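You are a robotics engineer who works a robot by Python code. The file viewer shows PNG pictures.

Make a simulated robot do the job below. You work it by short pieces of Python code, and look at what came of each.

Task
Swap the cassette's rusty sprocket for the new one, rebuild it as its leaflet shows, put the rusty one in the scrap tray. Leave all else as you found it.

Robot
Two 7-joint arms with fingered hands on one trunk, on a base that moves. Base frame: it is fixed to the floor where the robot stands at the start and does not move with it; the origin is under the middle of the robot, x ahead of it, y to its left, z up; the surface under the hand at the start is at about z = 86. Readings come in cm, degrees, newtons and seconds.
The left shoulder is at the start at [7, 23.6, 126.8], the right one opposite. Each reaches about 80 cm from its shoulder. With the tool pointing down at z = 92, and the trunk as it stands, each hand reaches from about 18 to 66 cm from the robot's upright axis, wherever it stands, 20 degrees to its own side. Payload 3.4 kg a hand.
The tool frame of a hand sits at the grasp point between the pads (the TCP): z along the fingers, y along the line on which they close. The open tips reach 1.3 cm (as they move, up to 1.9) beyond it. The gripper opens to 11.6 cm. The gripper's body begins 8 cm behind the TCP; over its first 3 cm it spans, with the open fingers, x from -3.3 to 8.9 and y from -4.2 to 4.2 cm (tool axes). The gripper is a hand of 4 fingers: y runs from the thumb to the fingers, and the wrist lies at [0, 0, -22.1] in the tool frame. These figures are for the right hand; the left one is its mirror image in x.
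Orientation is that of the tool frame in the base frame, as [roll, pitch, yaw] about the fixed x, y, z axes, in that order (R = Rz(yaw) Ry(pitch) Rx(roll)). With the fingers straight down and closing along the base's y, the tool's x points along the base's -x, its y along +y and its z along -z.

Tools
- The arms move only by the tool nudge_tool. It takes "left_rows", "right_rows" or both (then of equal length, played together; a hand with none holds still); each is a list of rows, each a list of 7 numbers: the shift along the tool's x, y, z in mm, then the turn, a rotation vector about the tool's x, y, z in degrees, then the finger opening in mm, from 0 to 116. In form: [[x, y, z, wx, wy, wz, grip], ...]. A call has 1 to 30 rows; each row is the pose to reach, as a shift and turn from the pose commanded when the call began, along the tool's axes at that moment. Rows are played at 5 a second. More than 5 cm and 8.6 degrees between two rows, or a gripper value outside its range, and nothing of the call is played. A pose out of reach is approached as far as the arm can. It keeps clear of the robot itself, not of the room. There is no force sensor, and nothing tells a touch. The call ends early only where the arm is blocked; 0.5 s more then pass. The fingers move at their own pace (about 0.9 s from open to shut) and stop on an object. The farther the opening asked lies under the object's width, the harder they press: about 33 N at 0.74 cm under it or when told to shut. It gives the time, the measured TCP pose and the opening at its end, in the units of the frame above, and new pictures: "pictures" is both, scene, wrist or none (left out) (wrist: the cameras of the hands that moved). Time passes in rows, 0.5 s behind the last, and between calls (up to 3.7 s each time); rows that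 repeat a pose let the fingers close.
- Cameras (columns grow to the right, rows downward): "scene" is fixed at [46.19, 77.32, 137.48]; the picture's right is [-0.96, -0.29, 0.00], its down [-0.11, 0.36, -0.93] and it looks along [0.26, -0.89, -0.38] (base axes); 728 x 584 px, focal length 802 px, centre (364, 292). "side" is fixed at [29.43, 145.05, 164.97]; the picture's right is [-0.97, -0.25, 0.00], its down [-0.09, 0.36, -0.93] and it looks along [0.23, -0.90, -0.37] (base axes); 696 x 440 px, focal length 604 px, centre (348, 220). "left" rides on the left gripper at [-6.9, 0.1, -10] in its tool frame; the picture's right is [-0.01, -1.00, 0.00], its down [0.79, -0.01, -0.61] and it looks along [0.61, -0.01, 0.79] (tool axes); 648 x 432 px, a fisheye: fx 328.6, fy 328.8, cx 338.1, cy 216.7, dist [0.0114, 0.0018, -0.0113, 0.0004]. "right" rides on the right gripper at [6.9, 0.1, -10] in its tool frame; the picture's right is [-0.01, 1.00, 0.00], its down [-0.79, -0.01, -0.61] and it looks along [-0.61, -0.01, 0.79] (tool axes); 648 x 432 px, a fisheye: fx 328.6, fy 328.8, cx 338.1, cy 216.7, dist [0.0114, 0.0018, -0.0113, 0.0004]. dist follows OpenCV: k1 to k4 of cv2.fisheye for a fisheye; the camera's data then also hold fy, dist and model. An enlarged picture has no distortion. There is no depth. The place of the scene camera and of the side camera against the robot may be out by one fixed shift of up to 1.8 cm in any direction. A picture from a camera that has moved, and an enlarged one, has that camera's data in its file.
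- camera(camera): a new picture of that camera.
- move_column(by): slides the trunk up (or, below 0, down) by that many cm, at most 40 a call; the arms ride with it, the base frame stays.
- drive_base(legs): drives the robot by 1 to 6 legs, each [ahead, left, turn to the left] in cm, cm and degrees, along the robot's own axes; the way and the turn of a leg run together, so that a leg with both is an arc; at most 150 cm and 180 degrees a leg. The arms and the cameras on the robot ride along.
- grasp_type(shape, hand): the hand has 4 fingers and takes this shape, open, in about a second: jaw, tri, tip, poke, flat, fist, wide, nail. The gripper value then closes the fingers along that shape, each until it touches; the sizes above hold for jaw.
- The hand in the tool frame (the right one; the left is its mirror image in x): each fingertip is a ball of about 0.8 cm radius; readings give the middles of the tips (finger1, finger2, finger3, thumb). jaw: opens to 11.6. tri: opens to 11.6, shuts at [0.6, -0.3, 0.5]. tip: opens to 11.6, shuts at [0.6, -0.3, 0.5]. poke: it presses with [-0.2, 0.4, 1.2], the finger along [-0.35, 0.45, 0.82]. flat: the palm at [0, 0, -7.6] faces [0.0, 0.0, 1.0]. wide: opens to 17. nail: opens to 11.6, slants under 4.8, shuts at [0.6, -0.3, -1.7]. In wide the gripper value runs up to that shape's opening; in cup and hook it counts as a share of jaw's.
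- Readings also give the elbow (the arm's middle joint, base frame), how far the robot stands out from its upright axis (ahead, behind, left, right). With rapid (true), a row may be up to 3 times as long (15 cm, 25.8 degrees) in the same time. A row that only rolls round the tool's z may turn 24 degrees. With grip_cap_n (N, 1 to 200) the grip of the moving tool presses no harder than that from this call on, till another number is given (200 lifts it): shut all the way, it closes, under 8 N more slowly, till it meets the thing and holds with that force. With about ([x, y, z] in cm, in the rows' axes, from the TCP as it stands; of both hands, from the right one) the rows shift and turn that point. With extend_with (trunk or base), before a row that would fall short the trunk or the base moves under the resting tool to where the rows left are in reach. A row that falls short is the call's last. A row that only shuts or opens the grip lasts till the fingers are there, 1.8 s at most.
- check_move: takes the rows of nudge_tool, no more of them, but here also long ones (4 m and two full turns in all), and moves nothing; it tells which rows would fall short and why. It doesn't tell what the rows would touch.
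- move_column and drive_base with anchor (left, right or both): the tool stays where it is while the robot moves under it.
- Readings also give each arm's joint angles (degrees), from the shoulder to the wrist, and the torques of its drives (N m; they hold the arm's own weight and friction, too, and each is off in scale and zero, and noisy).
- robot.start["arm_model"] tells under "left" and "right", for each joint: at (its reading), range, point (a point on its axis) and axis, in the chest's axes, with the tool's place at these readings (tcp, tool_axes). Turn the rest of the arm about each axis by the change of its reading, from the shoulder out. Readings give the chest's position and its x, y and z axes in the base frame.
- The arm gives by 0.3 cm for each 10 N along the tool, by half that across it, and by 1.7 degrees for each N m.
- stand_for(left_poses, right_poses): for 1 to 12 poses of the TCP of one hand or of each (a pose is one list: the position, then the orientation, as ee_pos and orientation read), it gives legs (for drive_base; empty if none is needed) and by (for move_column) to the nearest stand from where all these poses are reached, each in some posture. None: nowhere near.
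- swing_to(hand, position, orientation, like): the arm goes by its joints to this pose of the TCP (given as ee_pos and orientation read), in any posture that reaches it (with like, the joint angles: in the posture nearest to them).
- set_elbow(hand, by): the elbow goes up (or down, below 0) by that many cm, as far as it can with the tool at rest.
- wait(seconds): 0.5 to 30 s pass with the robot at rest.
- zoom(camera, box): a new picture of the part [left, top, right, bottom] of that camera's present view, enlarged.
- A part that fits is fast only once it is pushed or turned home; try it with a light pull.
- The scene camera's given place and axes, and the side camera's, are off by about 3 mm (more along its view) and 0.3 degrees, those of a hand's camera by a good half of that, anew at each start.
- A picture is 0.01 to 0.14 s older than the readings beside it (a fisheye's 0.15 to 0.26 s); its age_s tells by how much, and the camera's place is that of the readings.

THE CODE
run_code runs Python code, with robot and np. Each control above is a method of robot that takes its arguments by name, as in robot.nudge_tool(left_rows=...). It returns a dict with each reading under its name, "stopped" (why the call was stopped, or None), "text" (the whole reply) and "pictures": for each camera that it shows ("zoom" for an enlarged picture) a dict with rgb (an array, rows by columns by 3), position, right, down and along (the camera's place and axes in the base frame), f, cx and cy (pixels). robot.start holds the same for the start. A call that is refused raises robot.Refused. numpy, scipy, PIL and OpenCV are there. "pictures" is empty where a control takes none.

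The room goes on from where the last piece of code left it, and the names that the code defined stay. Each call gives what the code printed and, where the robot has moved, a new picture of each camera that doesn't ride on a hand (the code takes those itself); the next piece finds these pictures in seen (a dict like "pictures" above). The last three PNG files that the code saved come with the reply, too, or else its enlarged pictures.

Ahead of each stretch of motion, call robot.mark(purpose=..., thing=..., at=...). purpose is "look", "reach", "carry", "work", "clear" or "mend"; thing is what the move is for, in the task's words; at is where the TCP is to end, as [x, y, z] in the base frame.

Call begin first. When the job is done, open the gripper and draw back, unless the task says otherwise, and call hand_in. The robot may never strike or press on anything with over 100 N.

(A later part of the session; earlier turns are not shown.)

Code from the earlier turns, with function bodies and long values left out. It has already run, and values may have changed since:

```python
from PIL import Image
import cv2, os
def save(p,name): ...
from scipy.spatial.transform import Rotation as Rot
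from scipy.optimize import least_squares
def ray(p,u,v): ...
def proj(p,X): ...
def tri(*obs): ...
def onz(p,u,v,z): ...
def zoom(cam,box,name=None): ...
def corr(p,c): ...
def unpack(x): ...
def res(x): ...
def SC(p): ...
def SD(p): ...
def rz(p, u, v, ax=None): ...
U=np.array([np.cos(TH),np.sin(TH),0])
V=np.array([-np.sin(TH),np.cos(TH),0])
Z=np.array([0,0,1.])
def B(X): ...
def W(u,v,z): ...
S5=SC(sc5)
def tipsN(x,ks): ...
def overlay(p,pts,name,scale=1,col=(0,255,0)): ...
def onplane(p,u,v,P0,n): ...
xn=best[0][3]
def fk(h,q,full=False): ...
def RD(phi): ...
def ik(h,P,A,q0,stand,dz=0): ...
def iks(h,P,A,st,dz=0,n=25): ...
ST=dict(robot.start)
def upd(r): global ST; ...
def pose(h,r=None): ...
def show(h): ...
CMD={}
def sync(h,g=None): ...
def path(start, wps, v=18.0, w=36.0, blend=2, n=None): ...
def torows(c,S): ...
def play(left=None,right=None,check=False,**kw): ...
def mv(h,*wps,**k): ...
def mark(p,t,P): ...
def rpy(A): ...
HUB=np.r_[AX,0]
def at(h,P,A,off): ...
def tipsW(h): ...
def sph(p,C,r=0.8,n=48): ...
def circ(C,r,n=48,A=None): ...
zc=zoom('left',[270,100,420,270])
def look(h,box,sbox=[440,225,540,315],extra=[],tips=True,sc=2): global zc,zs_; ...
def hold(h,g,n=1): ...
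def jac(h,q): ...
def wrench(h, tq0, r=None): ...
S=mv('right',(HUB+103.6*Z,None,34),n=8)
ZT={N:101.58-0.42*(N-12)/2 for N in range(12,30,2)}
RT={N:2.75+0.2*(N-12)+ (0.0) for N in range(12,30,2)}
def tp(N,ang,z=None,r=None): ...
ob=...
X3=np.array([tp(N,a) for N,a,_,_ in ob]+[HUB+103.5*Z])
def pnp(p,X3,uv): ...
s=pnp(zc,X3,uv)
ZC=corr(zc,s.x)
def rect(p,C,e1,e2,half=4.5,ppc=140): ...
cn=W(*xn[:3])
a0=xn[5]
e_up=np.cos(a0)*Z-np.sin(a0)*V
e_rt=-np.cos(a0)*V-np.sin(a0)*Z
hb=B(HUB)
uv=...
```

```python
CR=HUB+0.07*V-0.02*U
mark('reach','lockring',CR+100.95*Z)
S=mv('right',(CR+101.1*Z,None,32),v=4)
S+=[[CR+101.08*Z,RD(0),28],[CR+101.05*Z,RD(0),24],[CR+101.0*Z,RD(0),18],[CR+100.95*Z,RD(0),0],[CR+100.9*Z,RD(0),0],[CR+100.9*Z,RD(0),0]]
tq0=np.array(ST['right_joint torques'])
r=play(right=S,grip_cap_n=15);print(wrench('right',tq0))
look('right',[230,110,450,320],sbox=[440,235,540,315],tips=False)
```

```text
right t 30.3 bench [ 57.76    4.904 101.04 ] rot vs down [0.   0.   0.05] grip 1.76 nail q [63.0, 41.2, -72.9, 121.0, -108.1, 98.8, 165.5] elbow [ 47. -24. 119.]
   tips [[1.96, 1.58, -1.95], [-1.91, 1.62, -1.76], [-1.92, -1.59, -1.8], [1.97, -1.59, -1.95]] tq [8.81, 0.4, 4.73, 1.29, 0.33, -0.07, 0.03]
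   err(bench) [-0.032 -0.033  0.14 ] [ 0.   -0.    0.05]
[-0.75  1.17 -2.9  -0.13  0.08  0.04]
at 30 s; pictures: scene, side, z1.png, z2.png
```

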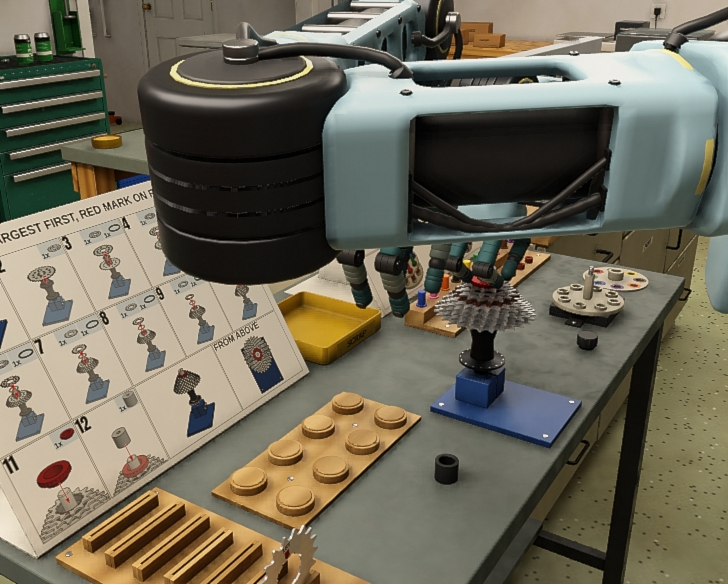

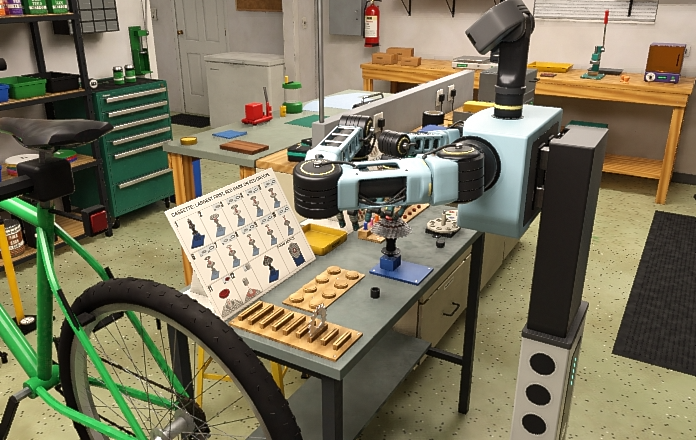

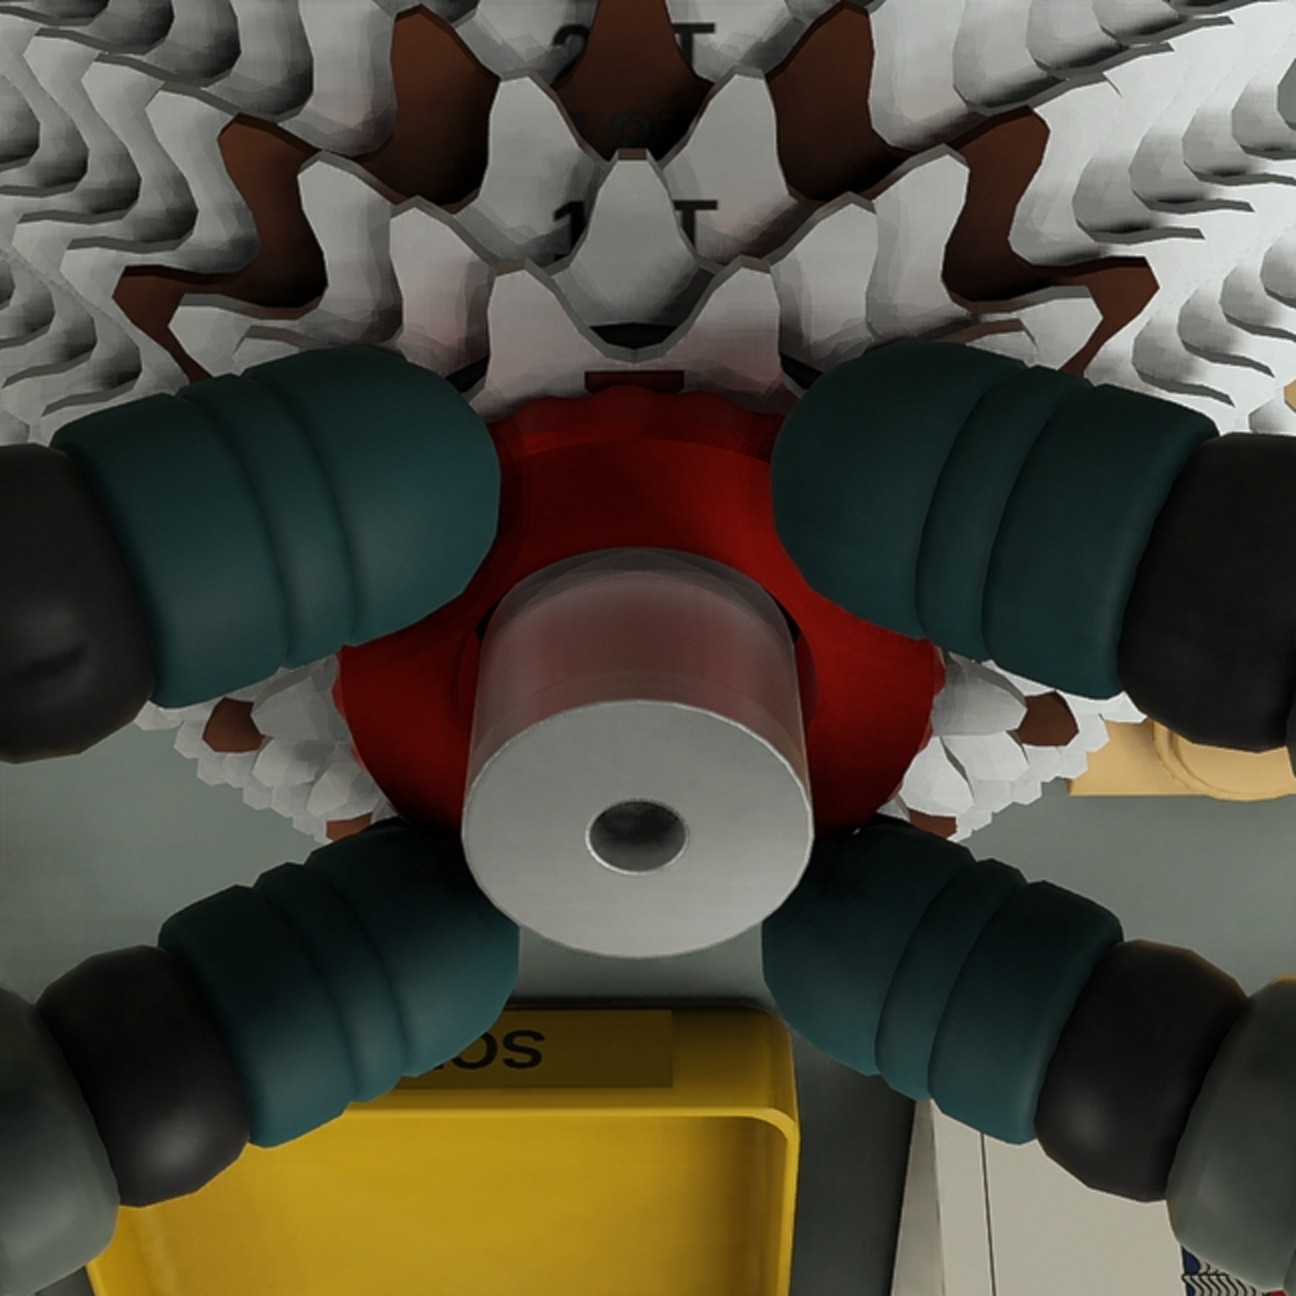

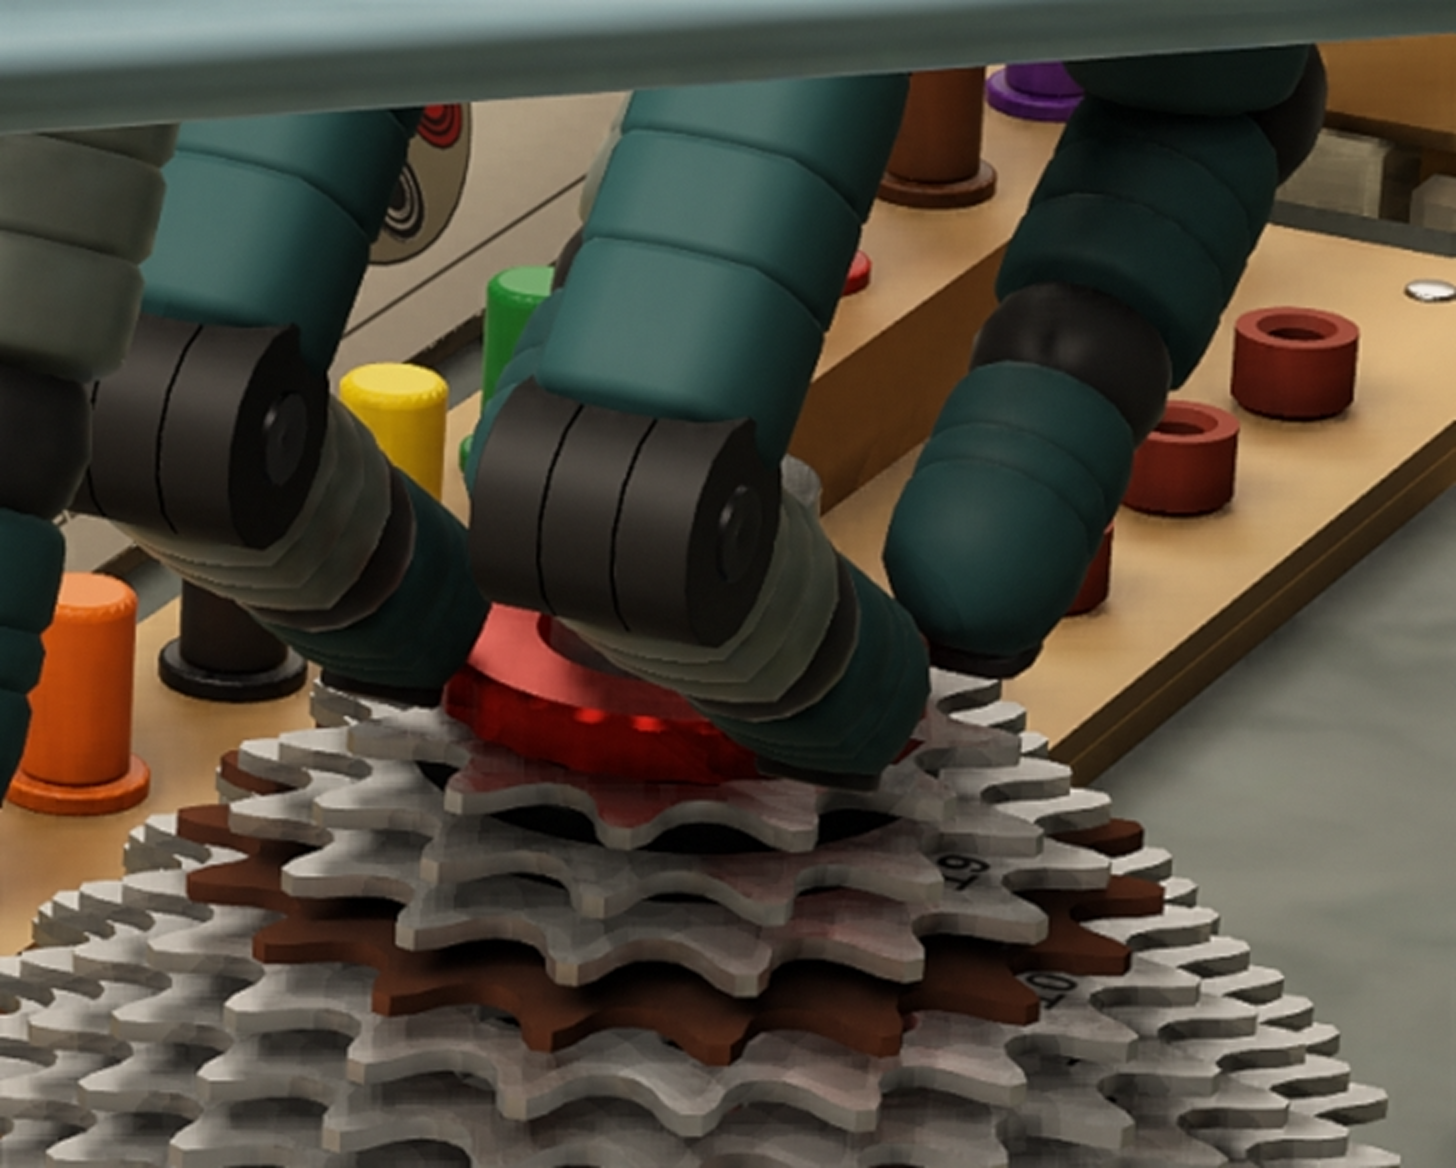

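```python
zprev=zc
mark('work','lockring',CR+100.9*Z)
S=[[CR+100.88*Z,RD(a),0] for a in(3,9,16,22)]
r=play(right=S);print(wrench('right',tq0))
look('right',[230,110,450,320],sbox=[440,235,540,315],tips=False)
```

```text
right t 31.7 bench [ 57.758   4.872 101.05 ] rot vs down [ 0.1   0.02 21.55] grip 1.77 nail q [65.2, 41.8, -75.4, 120.8, -107.0, 97.0, 144.1] elbow [ 47. -23. 120.]
   tips [[1.96, 1.58, -1.95], [-1.91, 1.62, -1.76], [-1.92, -1.59, -1.8], [1.86, -1.56, -1.88]] tq [9.31, 1.46, 4.6, 1.46, 0.13, -0.01, -0.11]
   err(bench) [-0.034 -0.064  0.17 ] [ 0.1   0.01 -0.45]
[-0.29 -0.48 -2.85  0.05 -0.01  0.17]
at 32 s; pictures: scene, side, z1.png, z2.png
```

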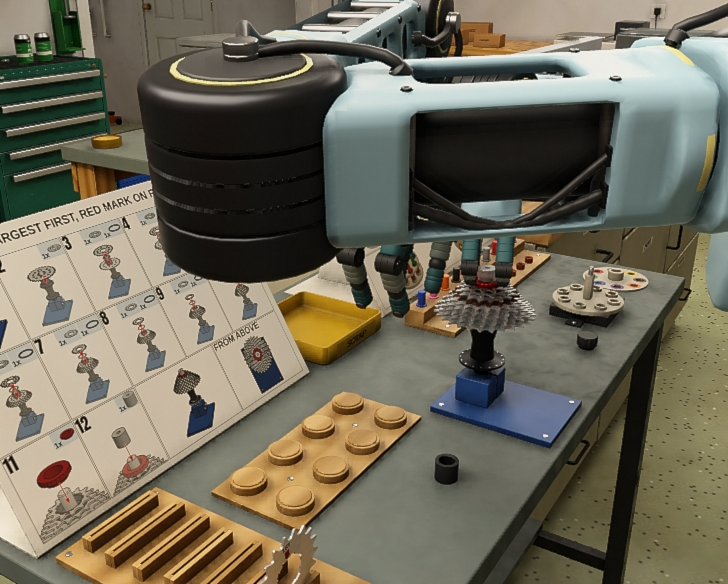

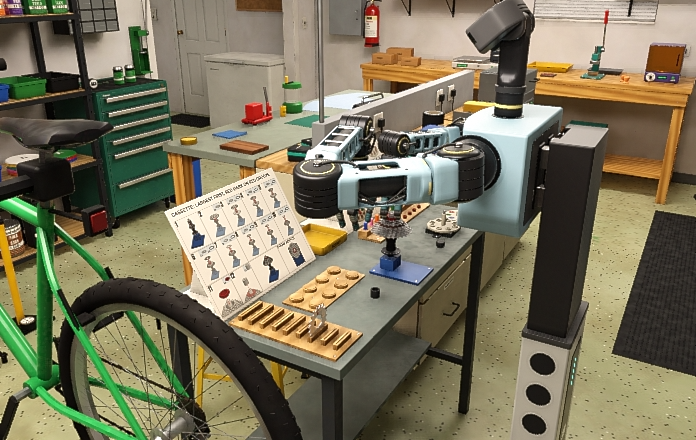

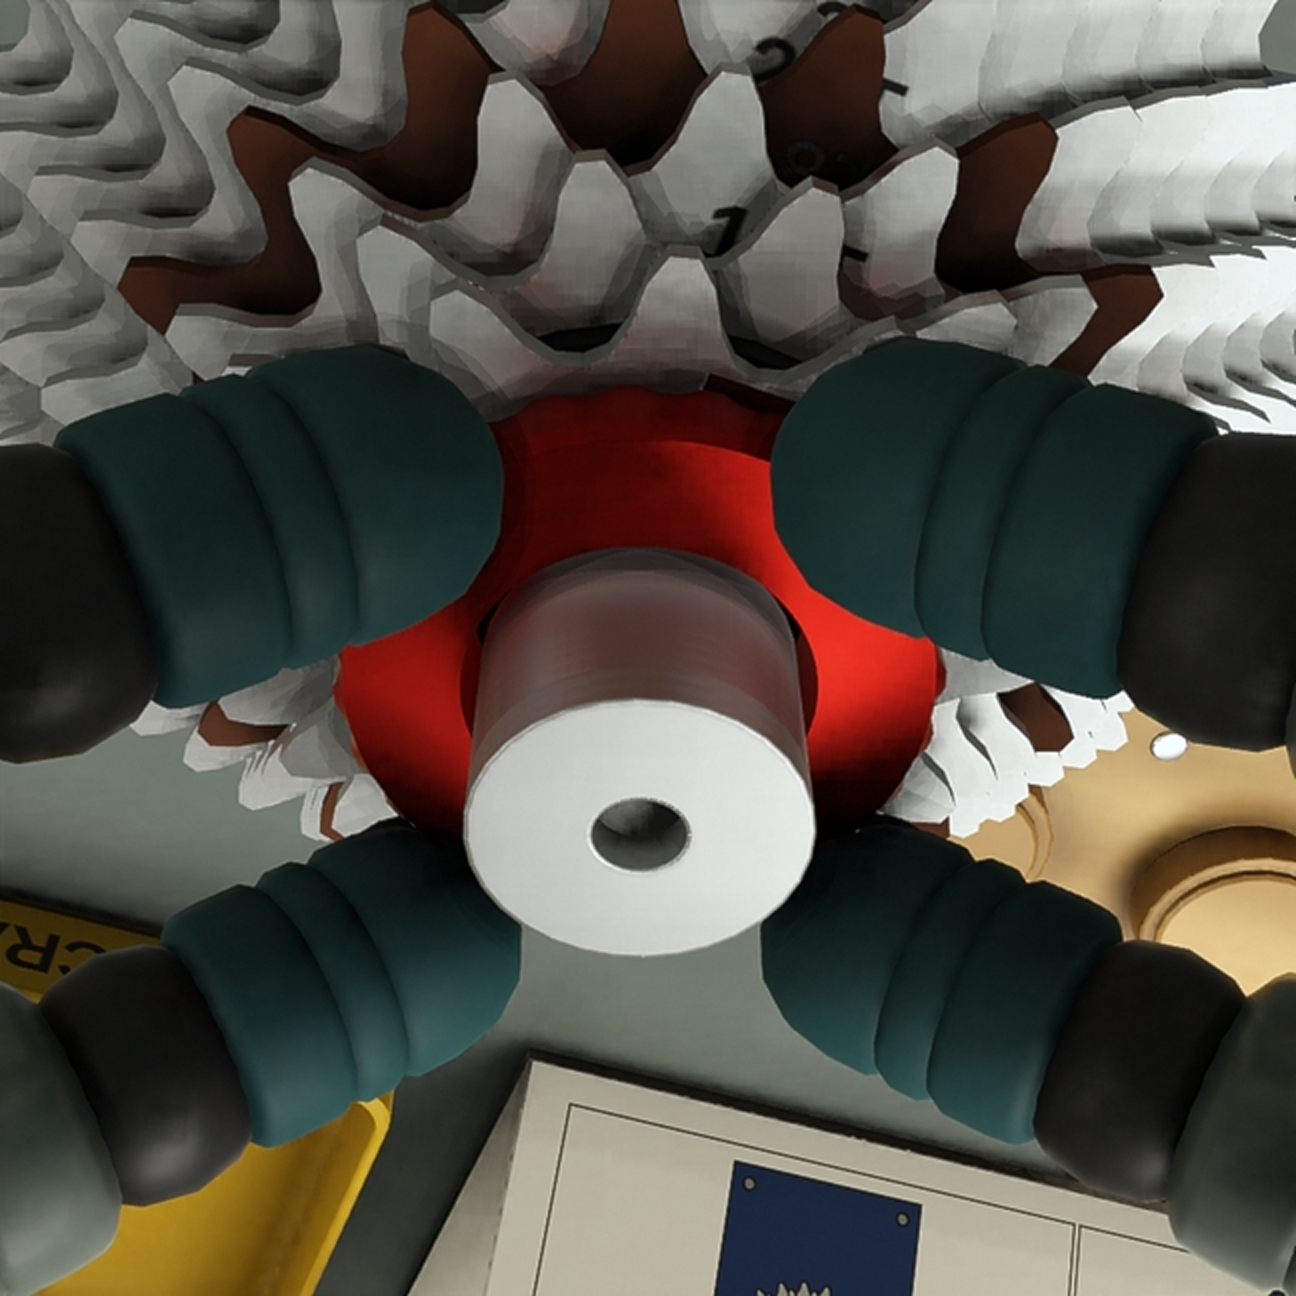

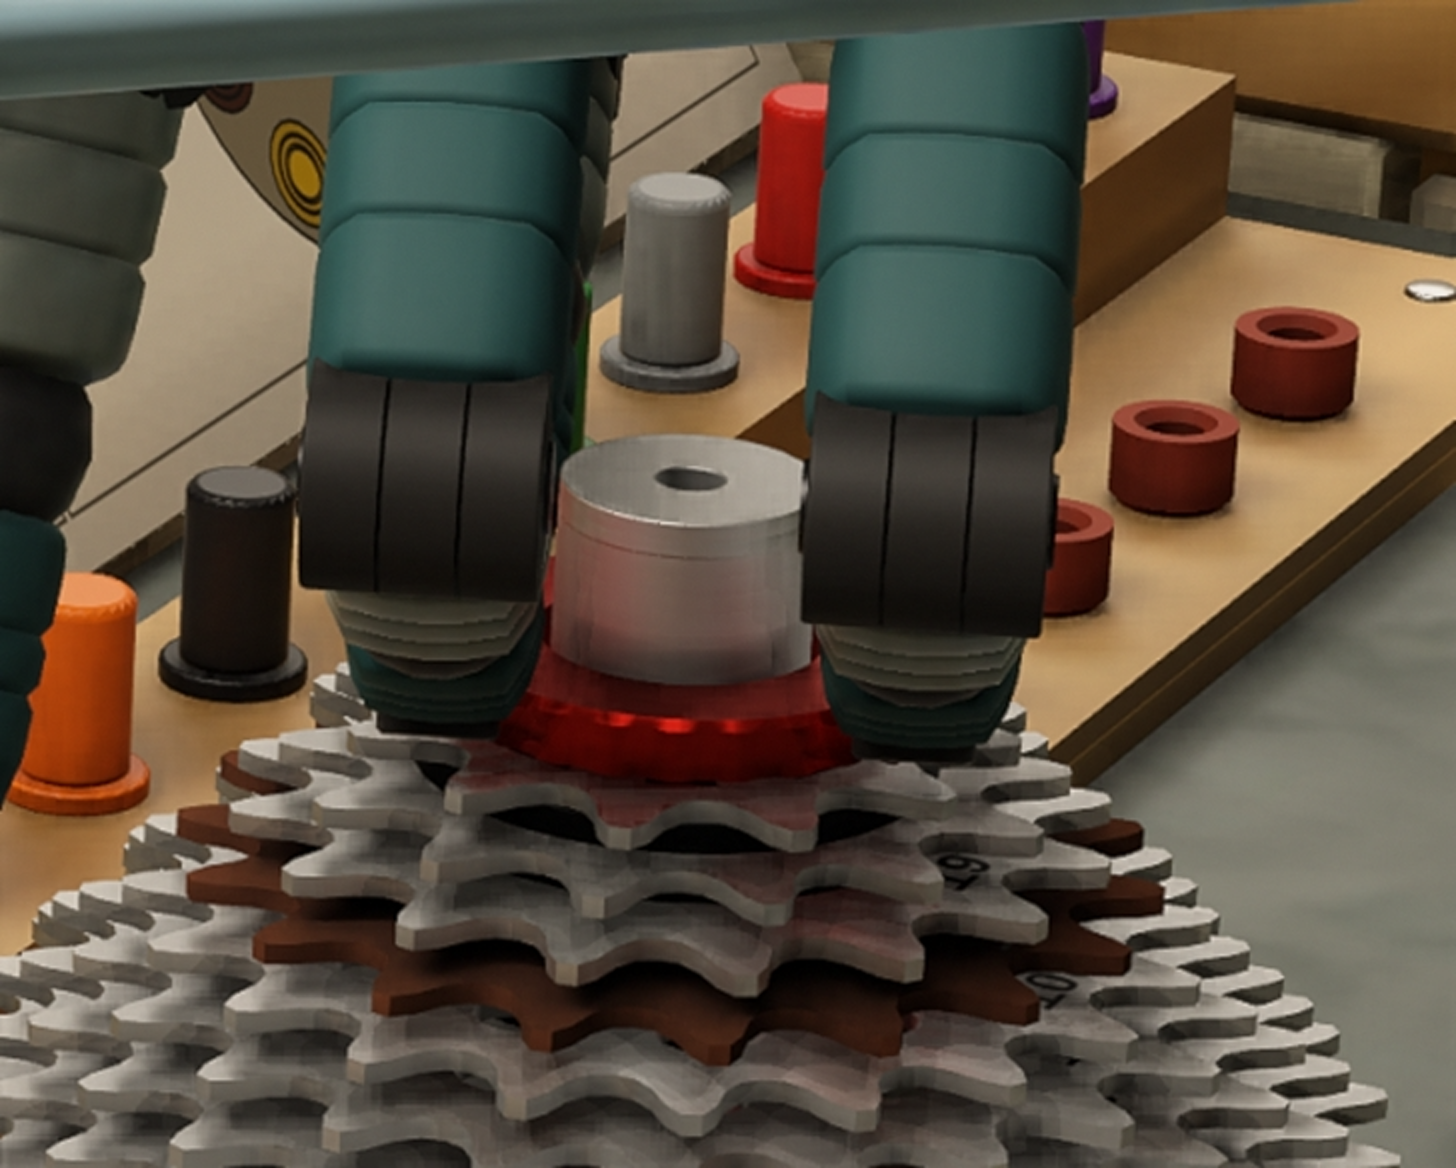

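```python
def roll(h,deg,dz=0.,grip=None,step=22.,**kw):
    # deg>0: anticlockwise seen from above
    n=int(np.ceil(abs(deg)/step))+1;w=np.r_[.5,np.ones(n-2),.5] if n>2 else np.ones(n);f=np.cumsum(w)/w.sum()
    g=CMD[h][2] if grip is None else grip
    rows=[[0,0,float(-dz*10*x),0,0,float(-deg*x),float(g)] for x in f]
    r=upd(robot.nudge_tool(**{h+'_rows':rows},**kw))
    c=CMD[h];CMD[h]=[c[0]-dz*c[1][:,2],c[1]@Rot.from_euler('z',-deg,degrees=True).as_matrix(),g]
    show(h);print('   err(bench)',B(pose(h)[0]-CMD[h][0]),np.degrees(Rot.from_matrix(pose(h)[1]@CMD[h][1].T).as_rotvec()).round(2))
    if r['stopped']: print(r['text'])
    return r
sref=zs_;zref=zc
r=roll('right',270,dz=0.1);print(wrench('right',tq0));print(ST['chest position'])
look('right',[230,110,450,320],sbox=[440,235,540,315],tips=False)
```

```text
right t 34.9 bench [ 57.892   4.837 101.06 ] rot vs down [  0.    -0.   -68.25] grip 1.77 nail q [81.3, 43.0, -91.3, 121.0, -99.4, 87.1, -123.4] elbow [ 49. -24. 126.]
   tips [[1.96, 1.58, -1.95], [-1.91, 1.62, -1.76], [-1.92, -1.59, -1.8], [1.87, -1.59, -1.87]] tq [9.25, -0.54, 4.64, 0.59, 0.39, -0.05, -0.02]
   err(bench) [ 0.101 -0.099  0.08 ] [ 0.   -0.   -0.25]
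[ 0.51  1.9  -2.96 -0.3   0.35  0.08]
[23.65, 9.93, 128.75]
at 35 s; pictures: scene, side, z1.png, z2.png
```

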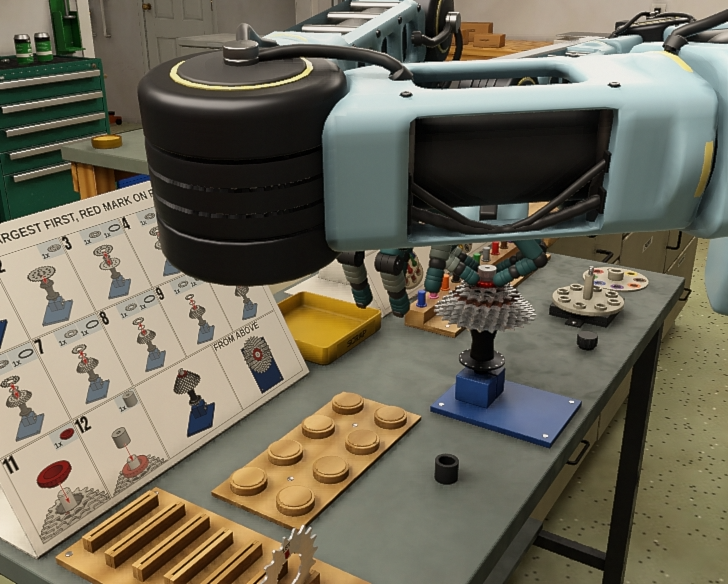

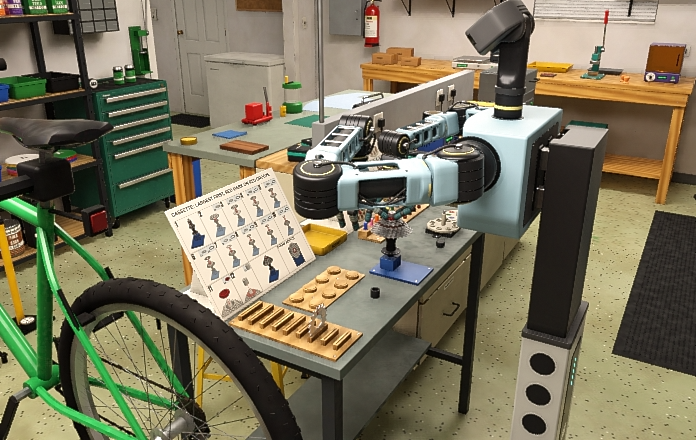

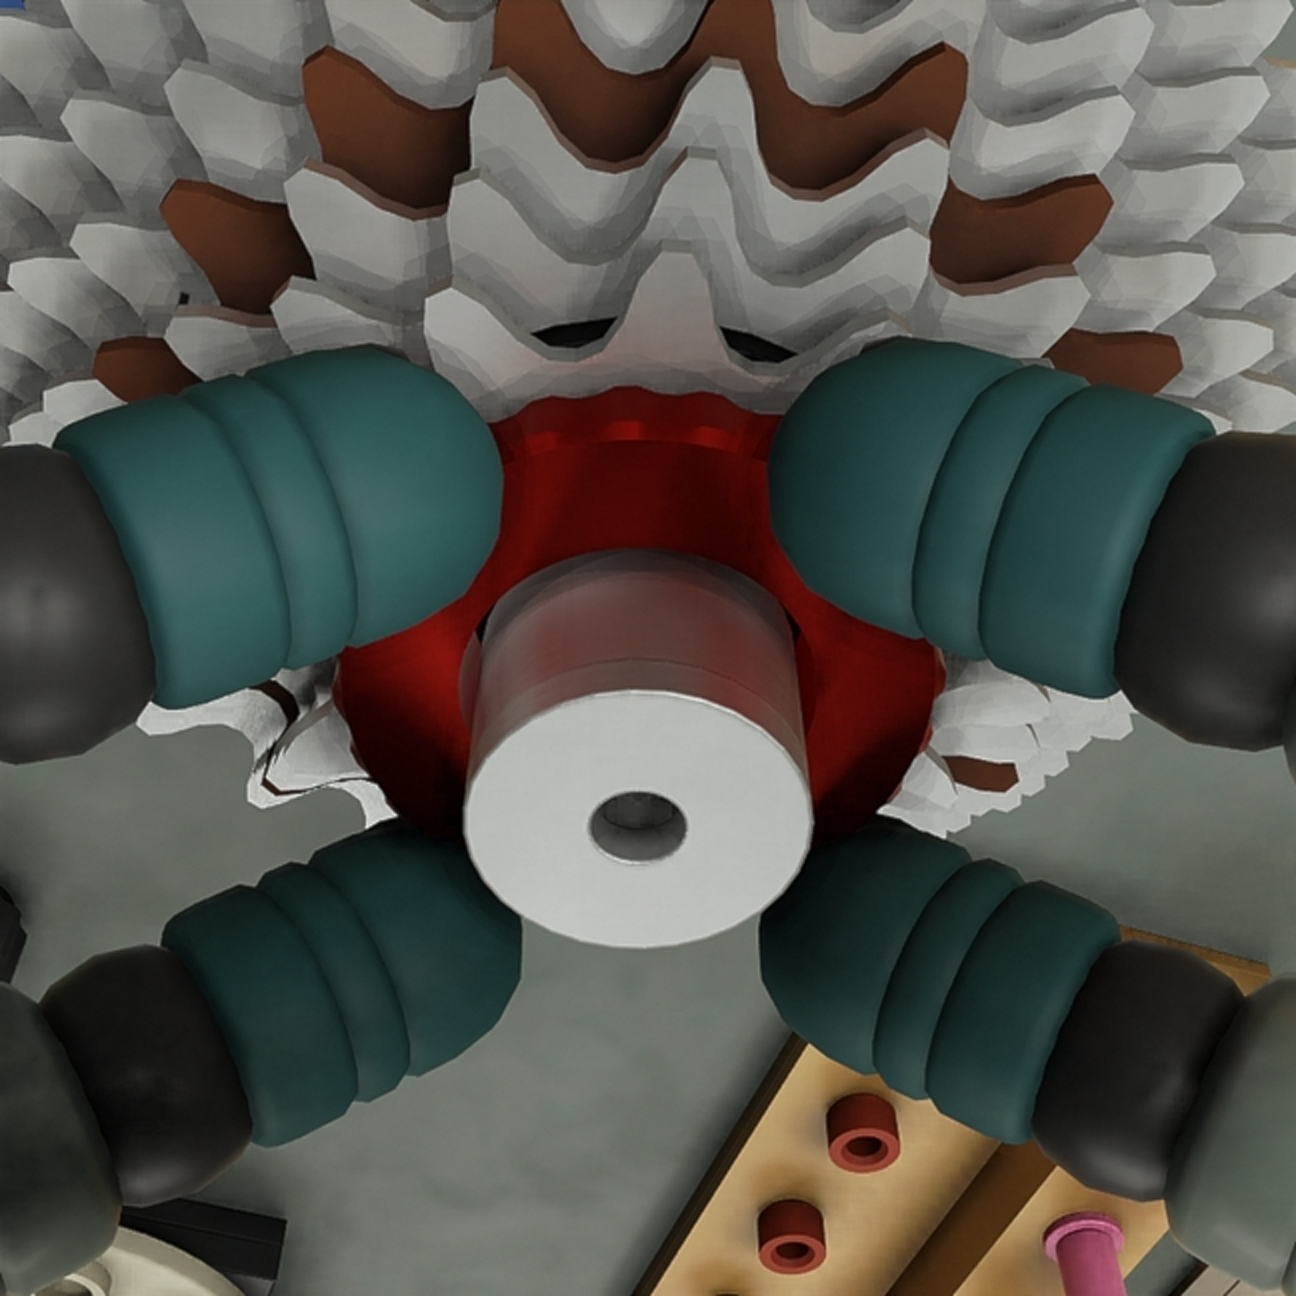

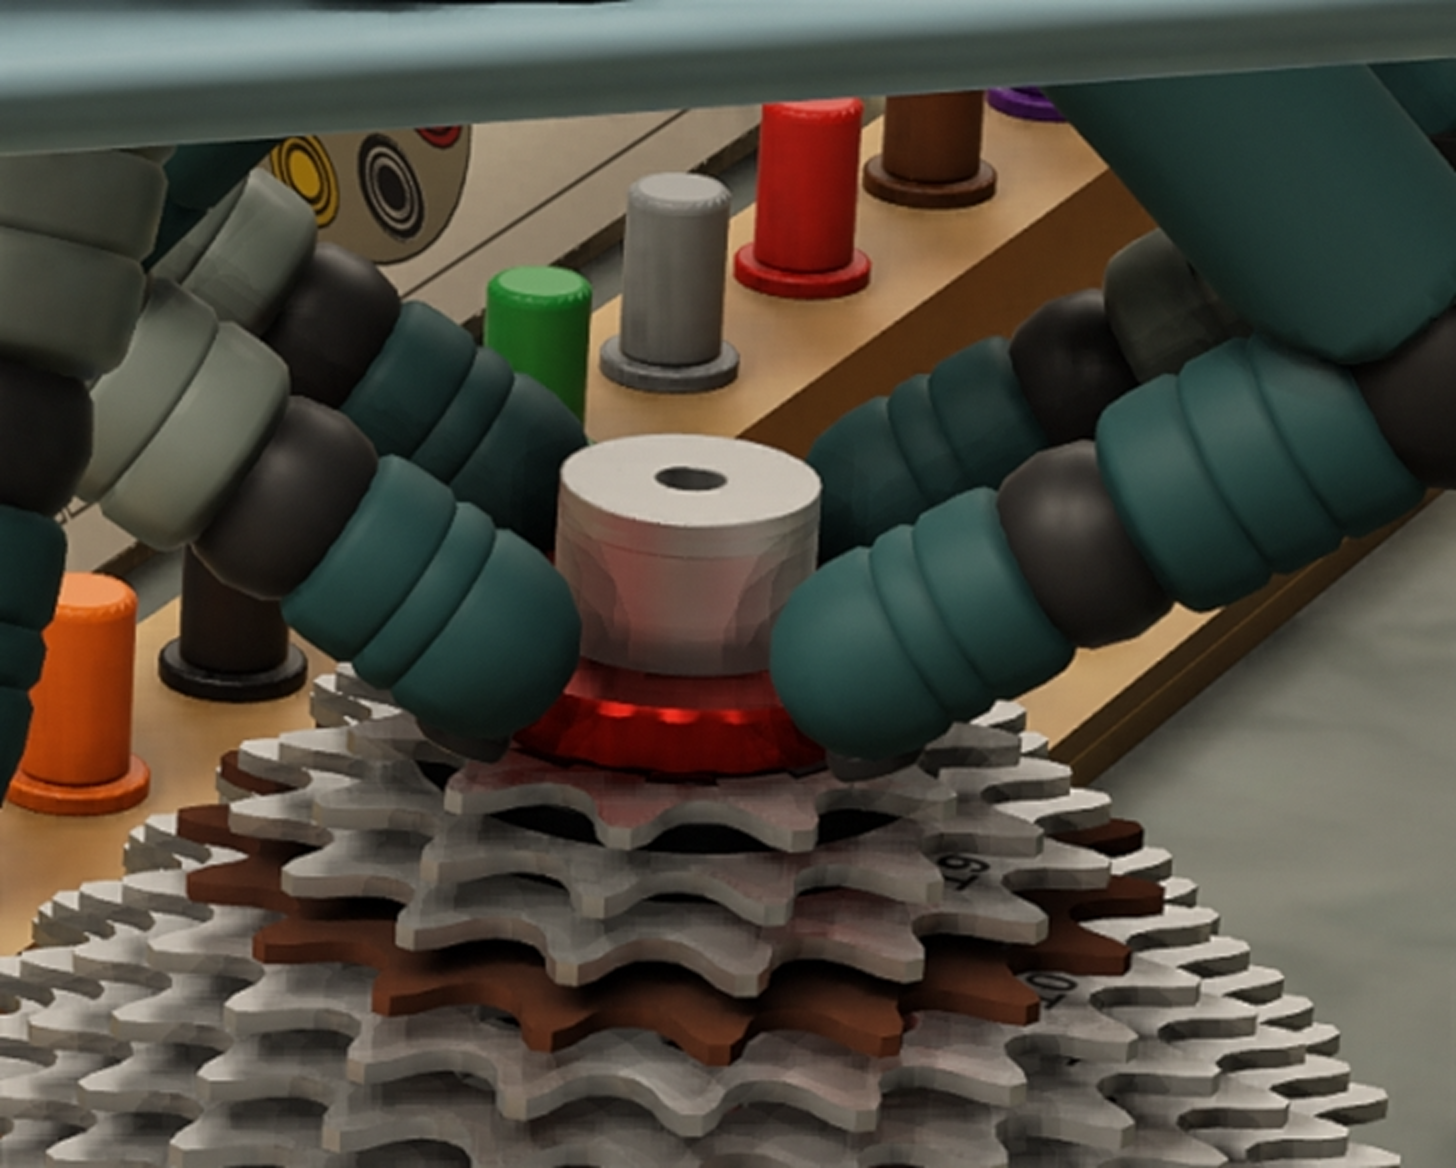

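```python
def lockz():
    # height change of the lockring from the front edge of its bore, in the scene camera
    global zs_
    zs_=SC(zoom('scene',[440,235,540,315]))
    im=np.hstack([cv2.resize(p['rgb'][200:460,200:500],None,fx=2.4,fy=2.4,interpolation=cv2.INTER_CUBIC) for p in(sref,zs_)]);Image.fromarray(im).save('z3.png')
TURN=292.
r=roll('right',38,dz=0.01);TURN+=38
def regrip(h,deg,dz=0.,up=0.2):
    c=CMD[h]
    r=upd(robot.nudge_tool(**{h+'_rows':[[0,0,-up*5,0,0,0,26],[0,0,-up*10,0,0,0,31]]}));CMD[h]=[c[0]-up*c[1][:,2],c[1],31]
    r=roll(h,deg,grip=31,step=23.5)
    c=CMD[h];d=(up-dz)*10
    r=upd(robot.nudge_tool(**{h+'_rows':[[0,0,d*.1,0,0,0,27],[0,0,d*.3,0,0,0,23],[0,0,d*.6,0,0,0,18],[0,0,d,0,0,0,0],[0,0,d,0,0,0,0]]}));CMD[h]=[c[0]+d/10*c[1][:,2],c[1],0]
    show(h)
regrip('right',-322)
r=roll('right',322,dz=0.09+0.2);TURN+=322;print(wrench('right',tq0))
look('right',[230,110,450,320],sbox=[440,235,540,315],tips=False);lockz()
```

```text
right t 36.1 bench [ 57.863   4.829 101.07 ] rot vs down [ -0.03  -0.1  -30.05] grip 1.77 nail q [82.3, 43.0, -92.4, 121.1, -99.0, 86.3, -161.4] elbow [ 48. -24. 126.]
   tips [[1.96, 1.58, -1.95], [-1.91, 1.62, -1.76], [-1.92, -1.59, -1.8], [1.87, -1.59, -1.87]] tq [9.45, -0.01, 4.53, 0.69, 0.32, -0.25, -0.02]
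   err(bench) [ 0.072 -0.107  0.08 ] [-0.07 -0.07 -0.05]
right t 41.1 bench [ 57.857   4.816 101.1  ] rot vs down [-0.11  0.09  7.75] grip 3.08 nail q [63.8, 41.3, -74.1, 120.8, -107.8, 98.2, 157.8] elbow [ 47. -24. 120.]
   tips [[1.86, 2.23, -1.77], [-1.93, 2.33, -1.68], [-2.04, -2.35, -1.66], [1.89, -2.36, -1.74]] tq [10.01, 1.16, 6.07, 1.78, 0.17, 0.04, 0.07]
   err(bench) [ 0.065 -0.12  -0.09 ] [-0.09  0.11 -0.25]
right t 43.1 bench [ 57.851   4.836 101.07 ] rot vs down [-0.1  -0.01  7.85] grip 1.84 nail q [63.8, 41.3, -74.1, 120.8, -107.9, 98.1, 157.7] elbow [ 47. -24. 120.]
   tips [[1.88, 1.53, -1.84], [-1.88, 1.55, -1.8], [-1.84, -1.77, -1.73], [1.89, -1.63, -1.84]] tq [8.96, 0.67, 4.6, 1.56, 0.26, -0.14, 0.01]
right t 47.0 bench [ 57.757   4.913 101.24 ] rot vs down [  0.07  -0.12 -29.75] grip 1.76 nail q [81.8, 42.9, -92.3, 121.0, -99.5, 86.3, -161.6] elbow [ 49. -24. 126.]
   tips [[1.88, 1.53, -1.84], [-1.93, 1.49, -1.74], [-1.87, -1.58, -1.75], [1.89, -1.63, -1.84]] tq [10.75, -0.66, 6.19, 0.96, 0.35, -0.01, -0.02]
   err(bench) [-0.035 -0.023 -0.04 ] [-0.   -0.14  0.25]
[ 0.31  1.84  2.15 -0.33  0.29  0.08]
at 47 s; pictures: scene, side, z1.png, z2.png, z3.png
```

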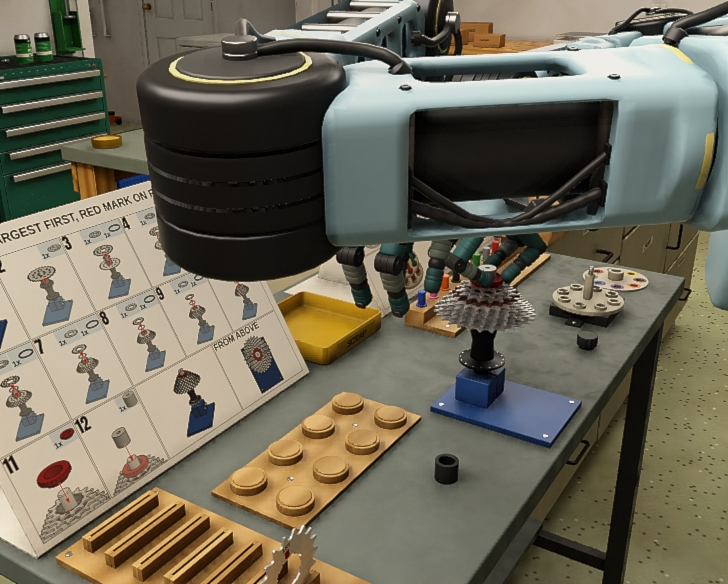

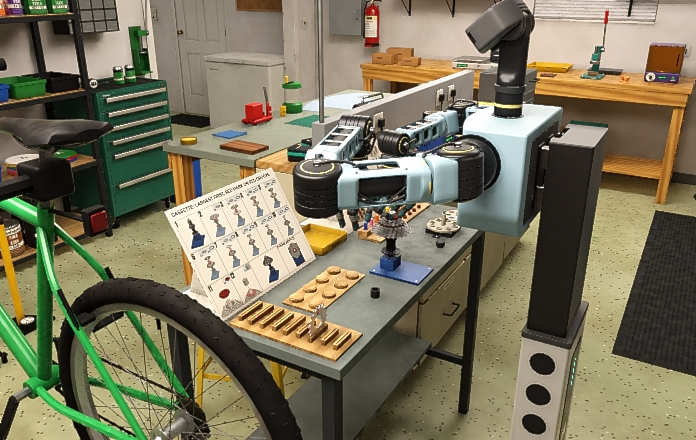

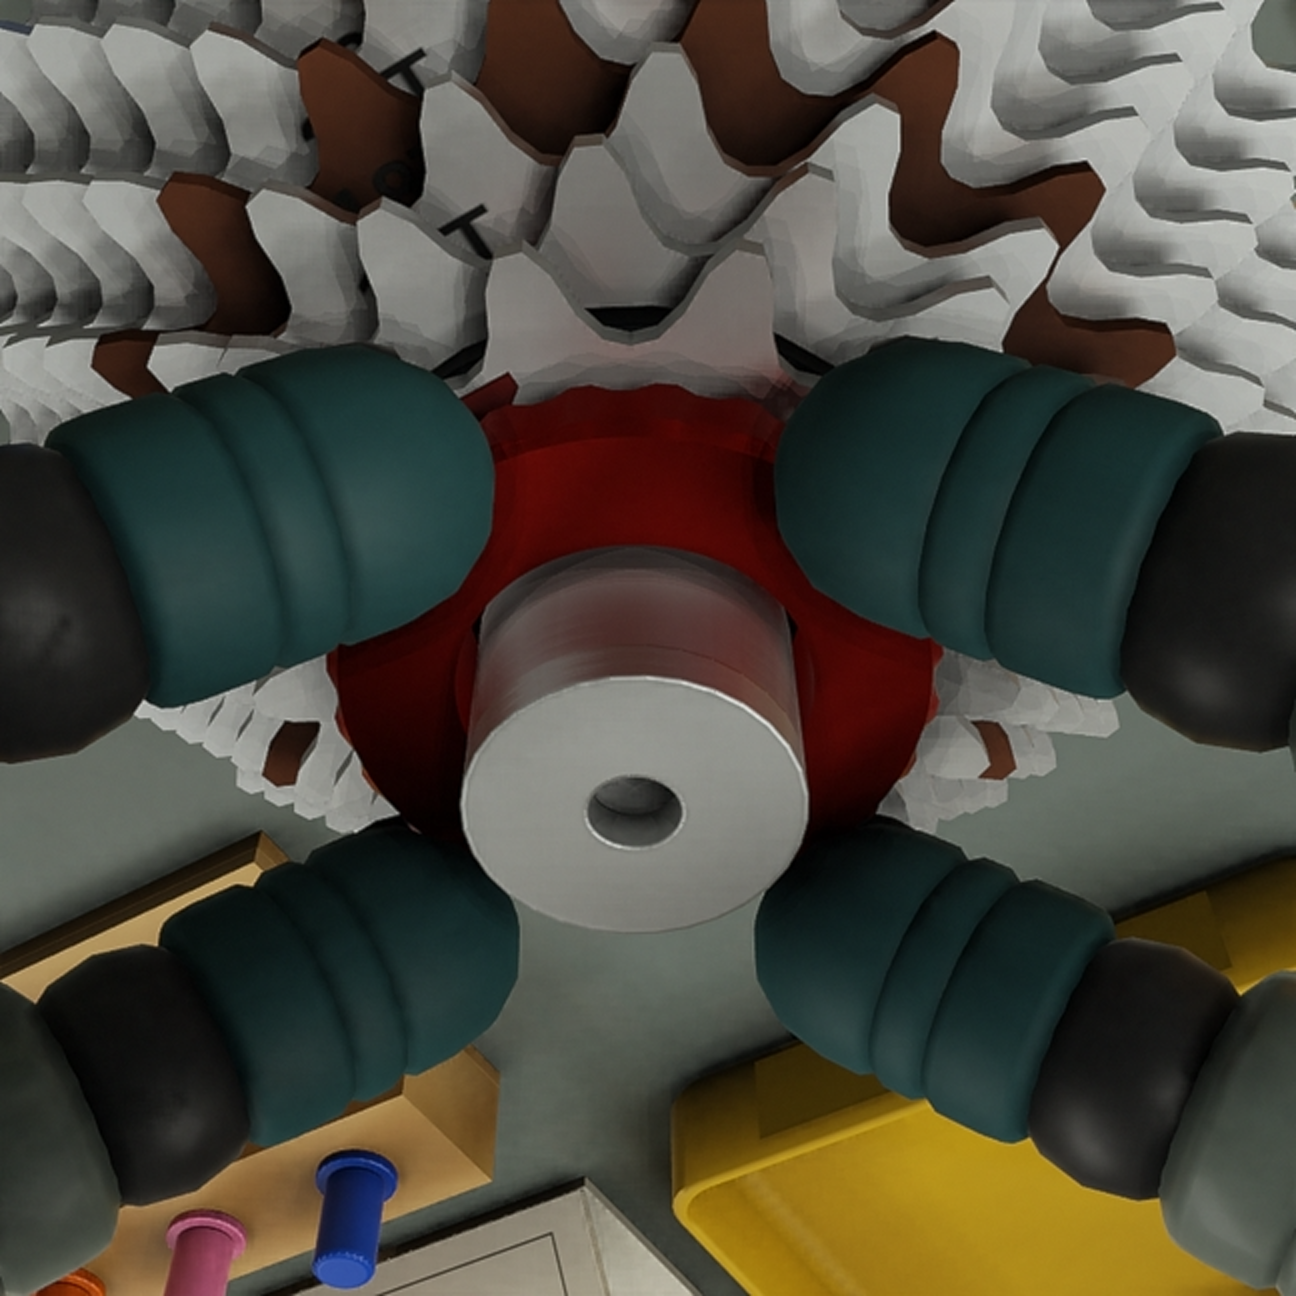

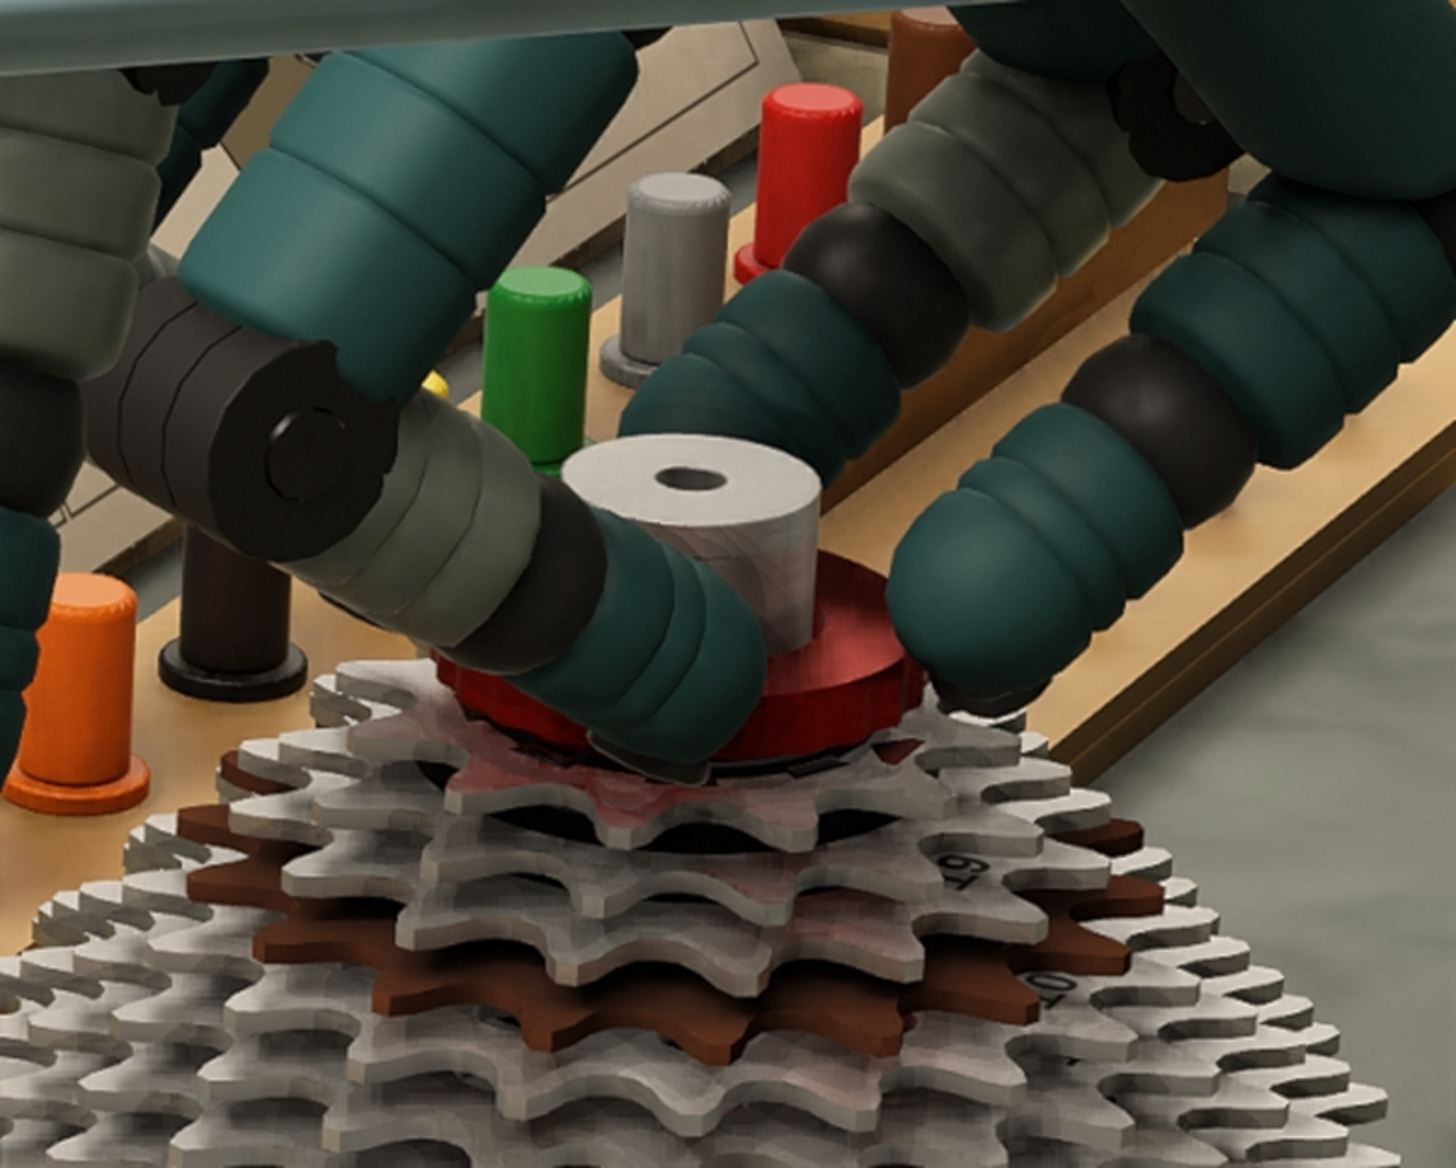

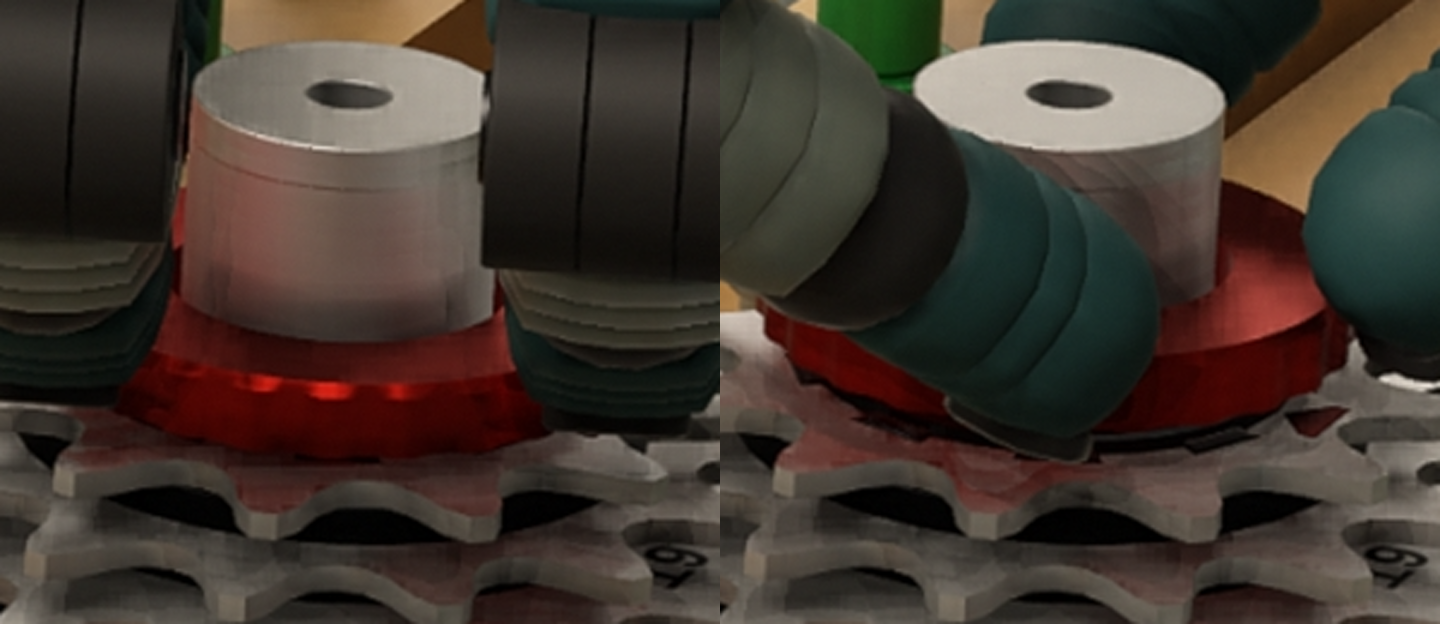

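```python
regrip('right',-322,dz=-0.15,up=0.05)
r=roll('right',322,dz=0.09+0.22);TURN+=322;print(wrench('right',tq0))
look('right',[230,110,450,320],sbox=[440,235,540,315],tips=False);lockz()
```

```text
right t 52.0 bench [ 57.706   5.096 101.3  ] rot vs down [ 0.11 -0.09  7.75] grip 3.09 nail q [65.4, 41.7, -75.2, 121.2, -106.9, 97.5, 158.4] elbow [ 47. -24. 120.]
   tips [[1.9, 2.32, -1.67], [-1.89, 2.29, -1.8], [-1.94, -2.31, -1.83], [1.93, -2.39, -1.72]] tq [9.63, 0.36, 6.08, 1.49, 0.06, 0.0, 0.08]
   err(bench) [-0.086  0.16  -0.03 ] [ 0.09 -0.11 -0.25]
right t 54.0 bench [ 57.733   5.073 101.3  ] rot vs down [-0.09 -0.21  7.95] grip 1.87 nail q [65.4, 41.7, -75.2, 121.2, -106.9, 97.4, 158.1] elbow [ 47. -24. 120.]
   tips [[1.95, 1.5, -1.84], [-1.89, 1.67, -1.81], [-1.82, -1.66, -1.85], [1.92, -1.6, -1.95]] tq [8.36, 0.63, 4.63, 1.28, 0.3, -0.14, 0.07]
right t 57.9 bench [ 57.736   4.876 101.33 ] rot vs down [ -0.15  -0.17 -30.15] grip 1.84 nail q [82.2, 42.9, -92.8, 120.9, -99.4, 86.1, -161.2] elbow [ 48. -24. 126.]
   tips [[1.95, 1.5, -1.84], [-1.89, 1.67, -1.81], [-1.82, -1.66, -1.85], [1.92, -1.6, -1.95]] tq [11.76, 0.78, 6.6, 0.16, -0.1, 0.08, 0.07]
   err(bench) [-0.055 -0.06  -0.11 ] [-0.21 -0.07 -0.15]
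[ 2.44 -0.13  3.12 -0.13  0.32 -0.01]
at 58 s; pictures: scene, side, z1.png, z2.png, z3.png
```

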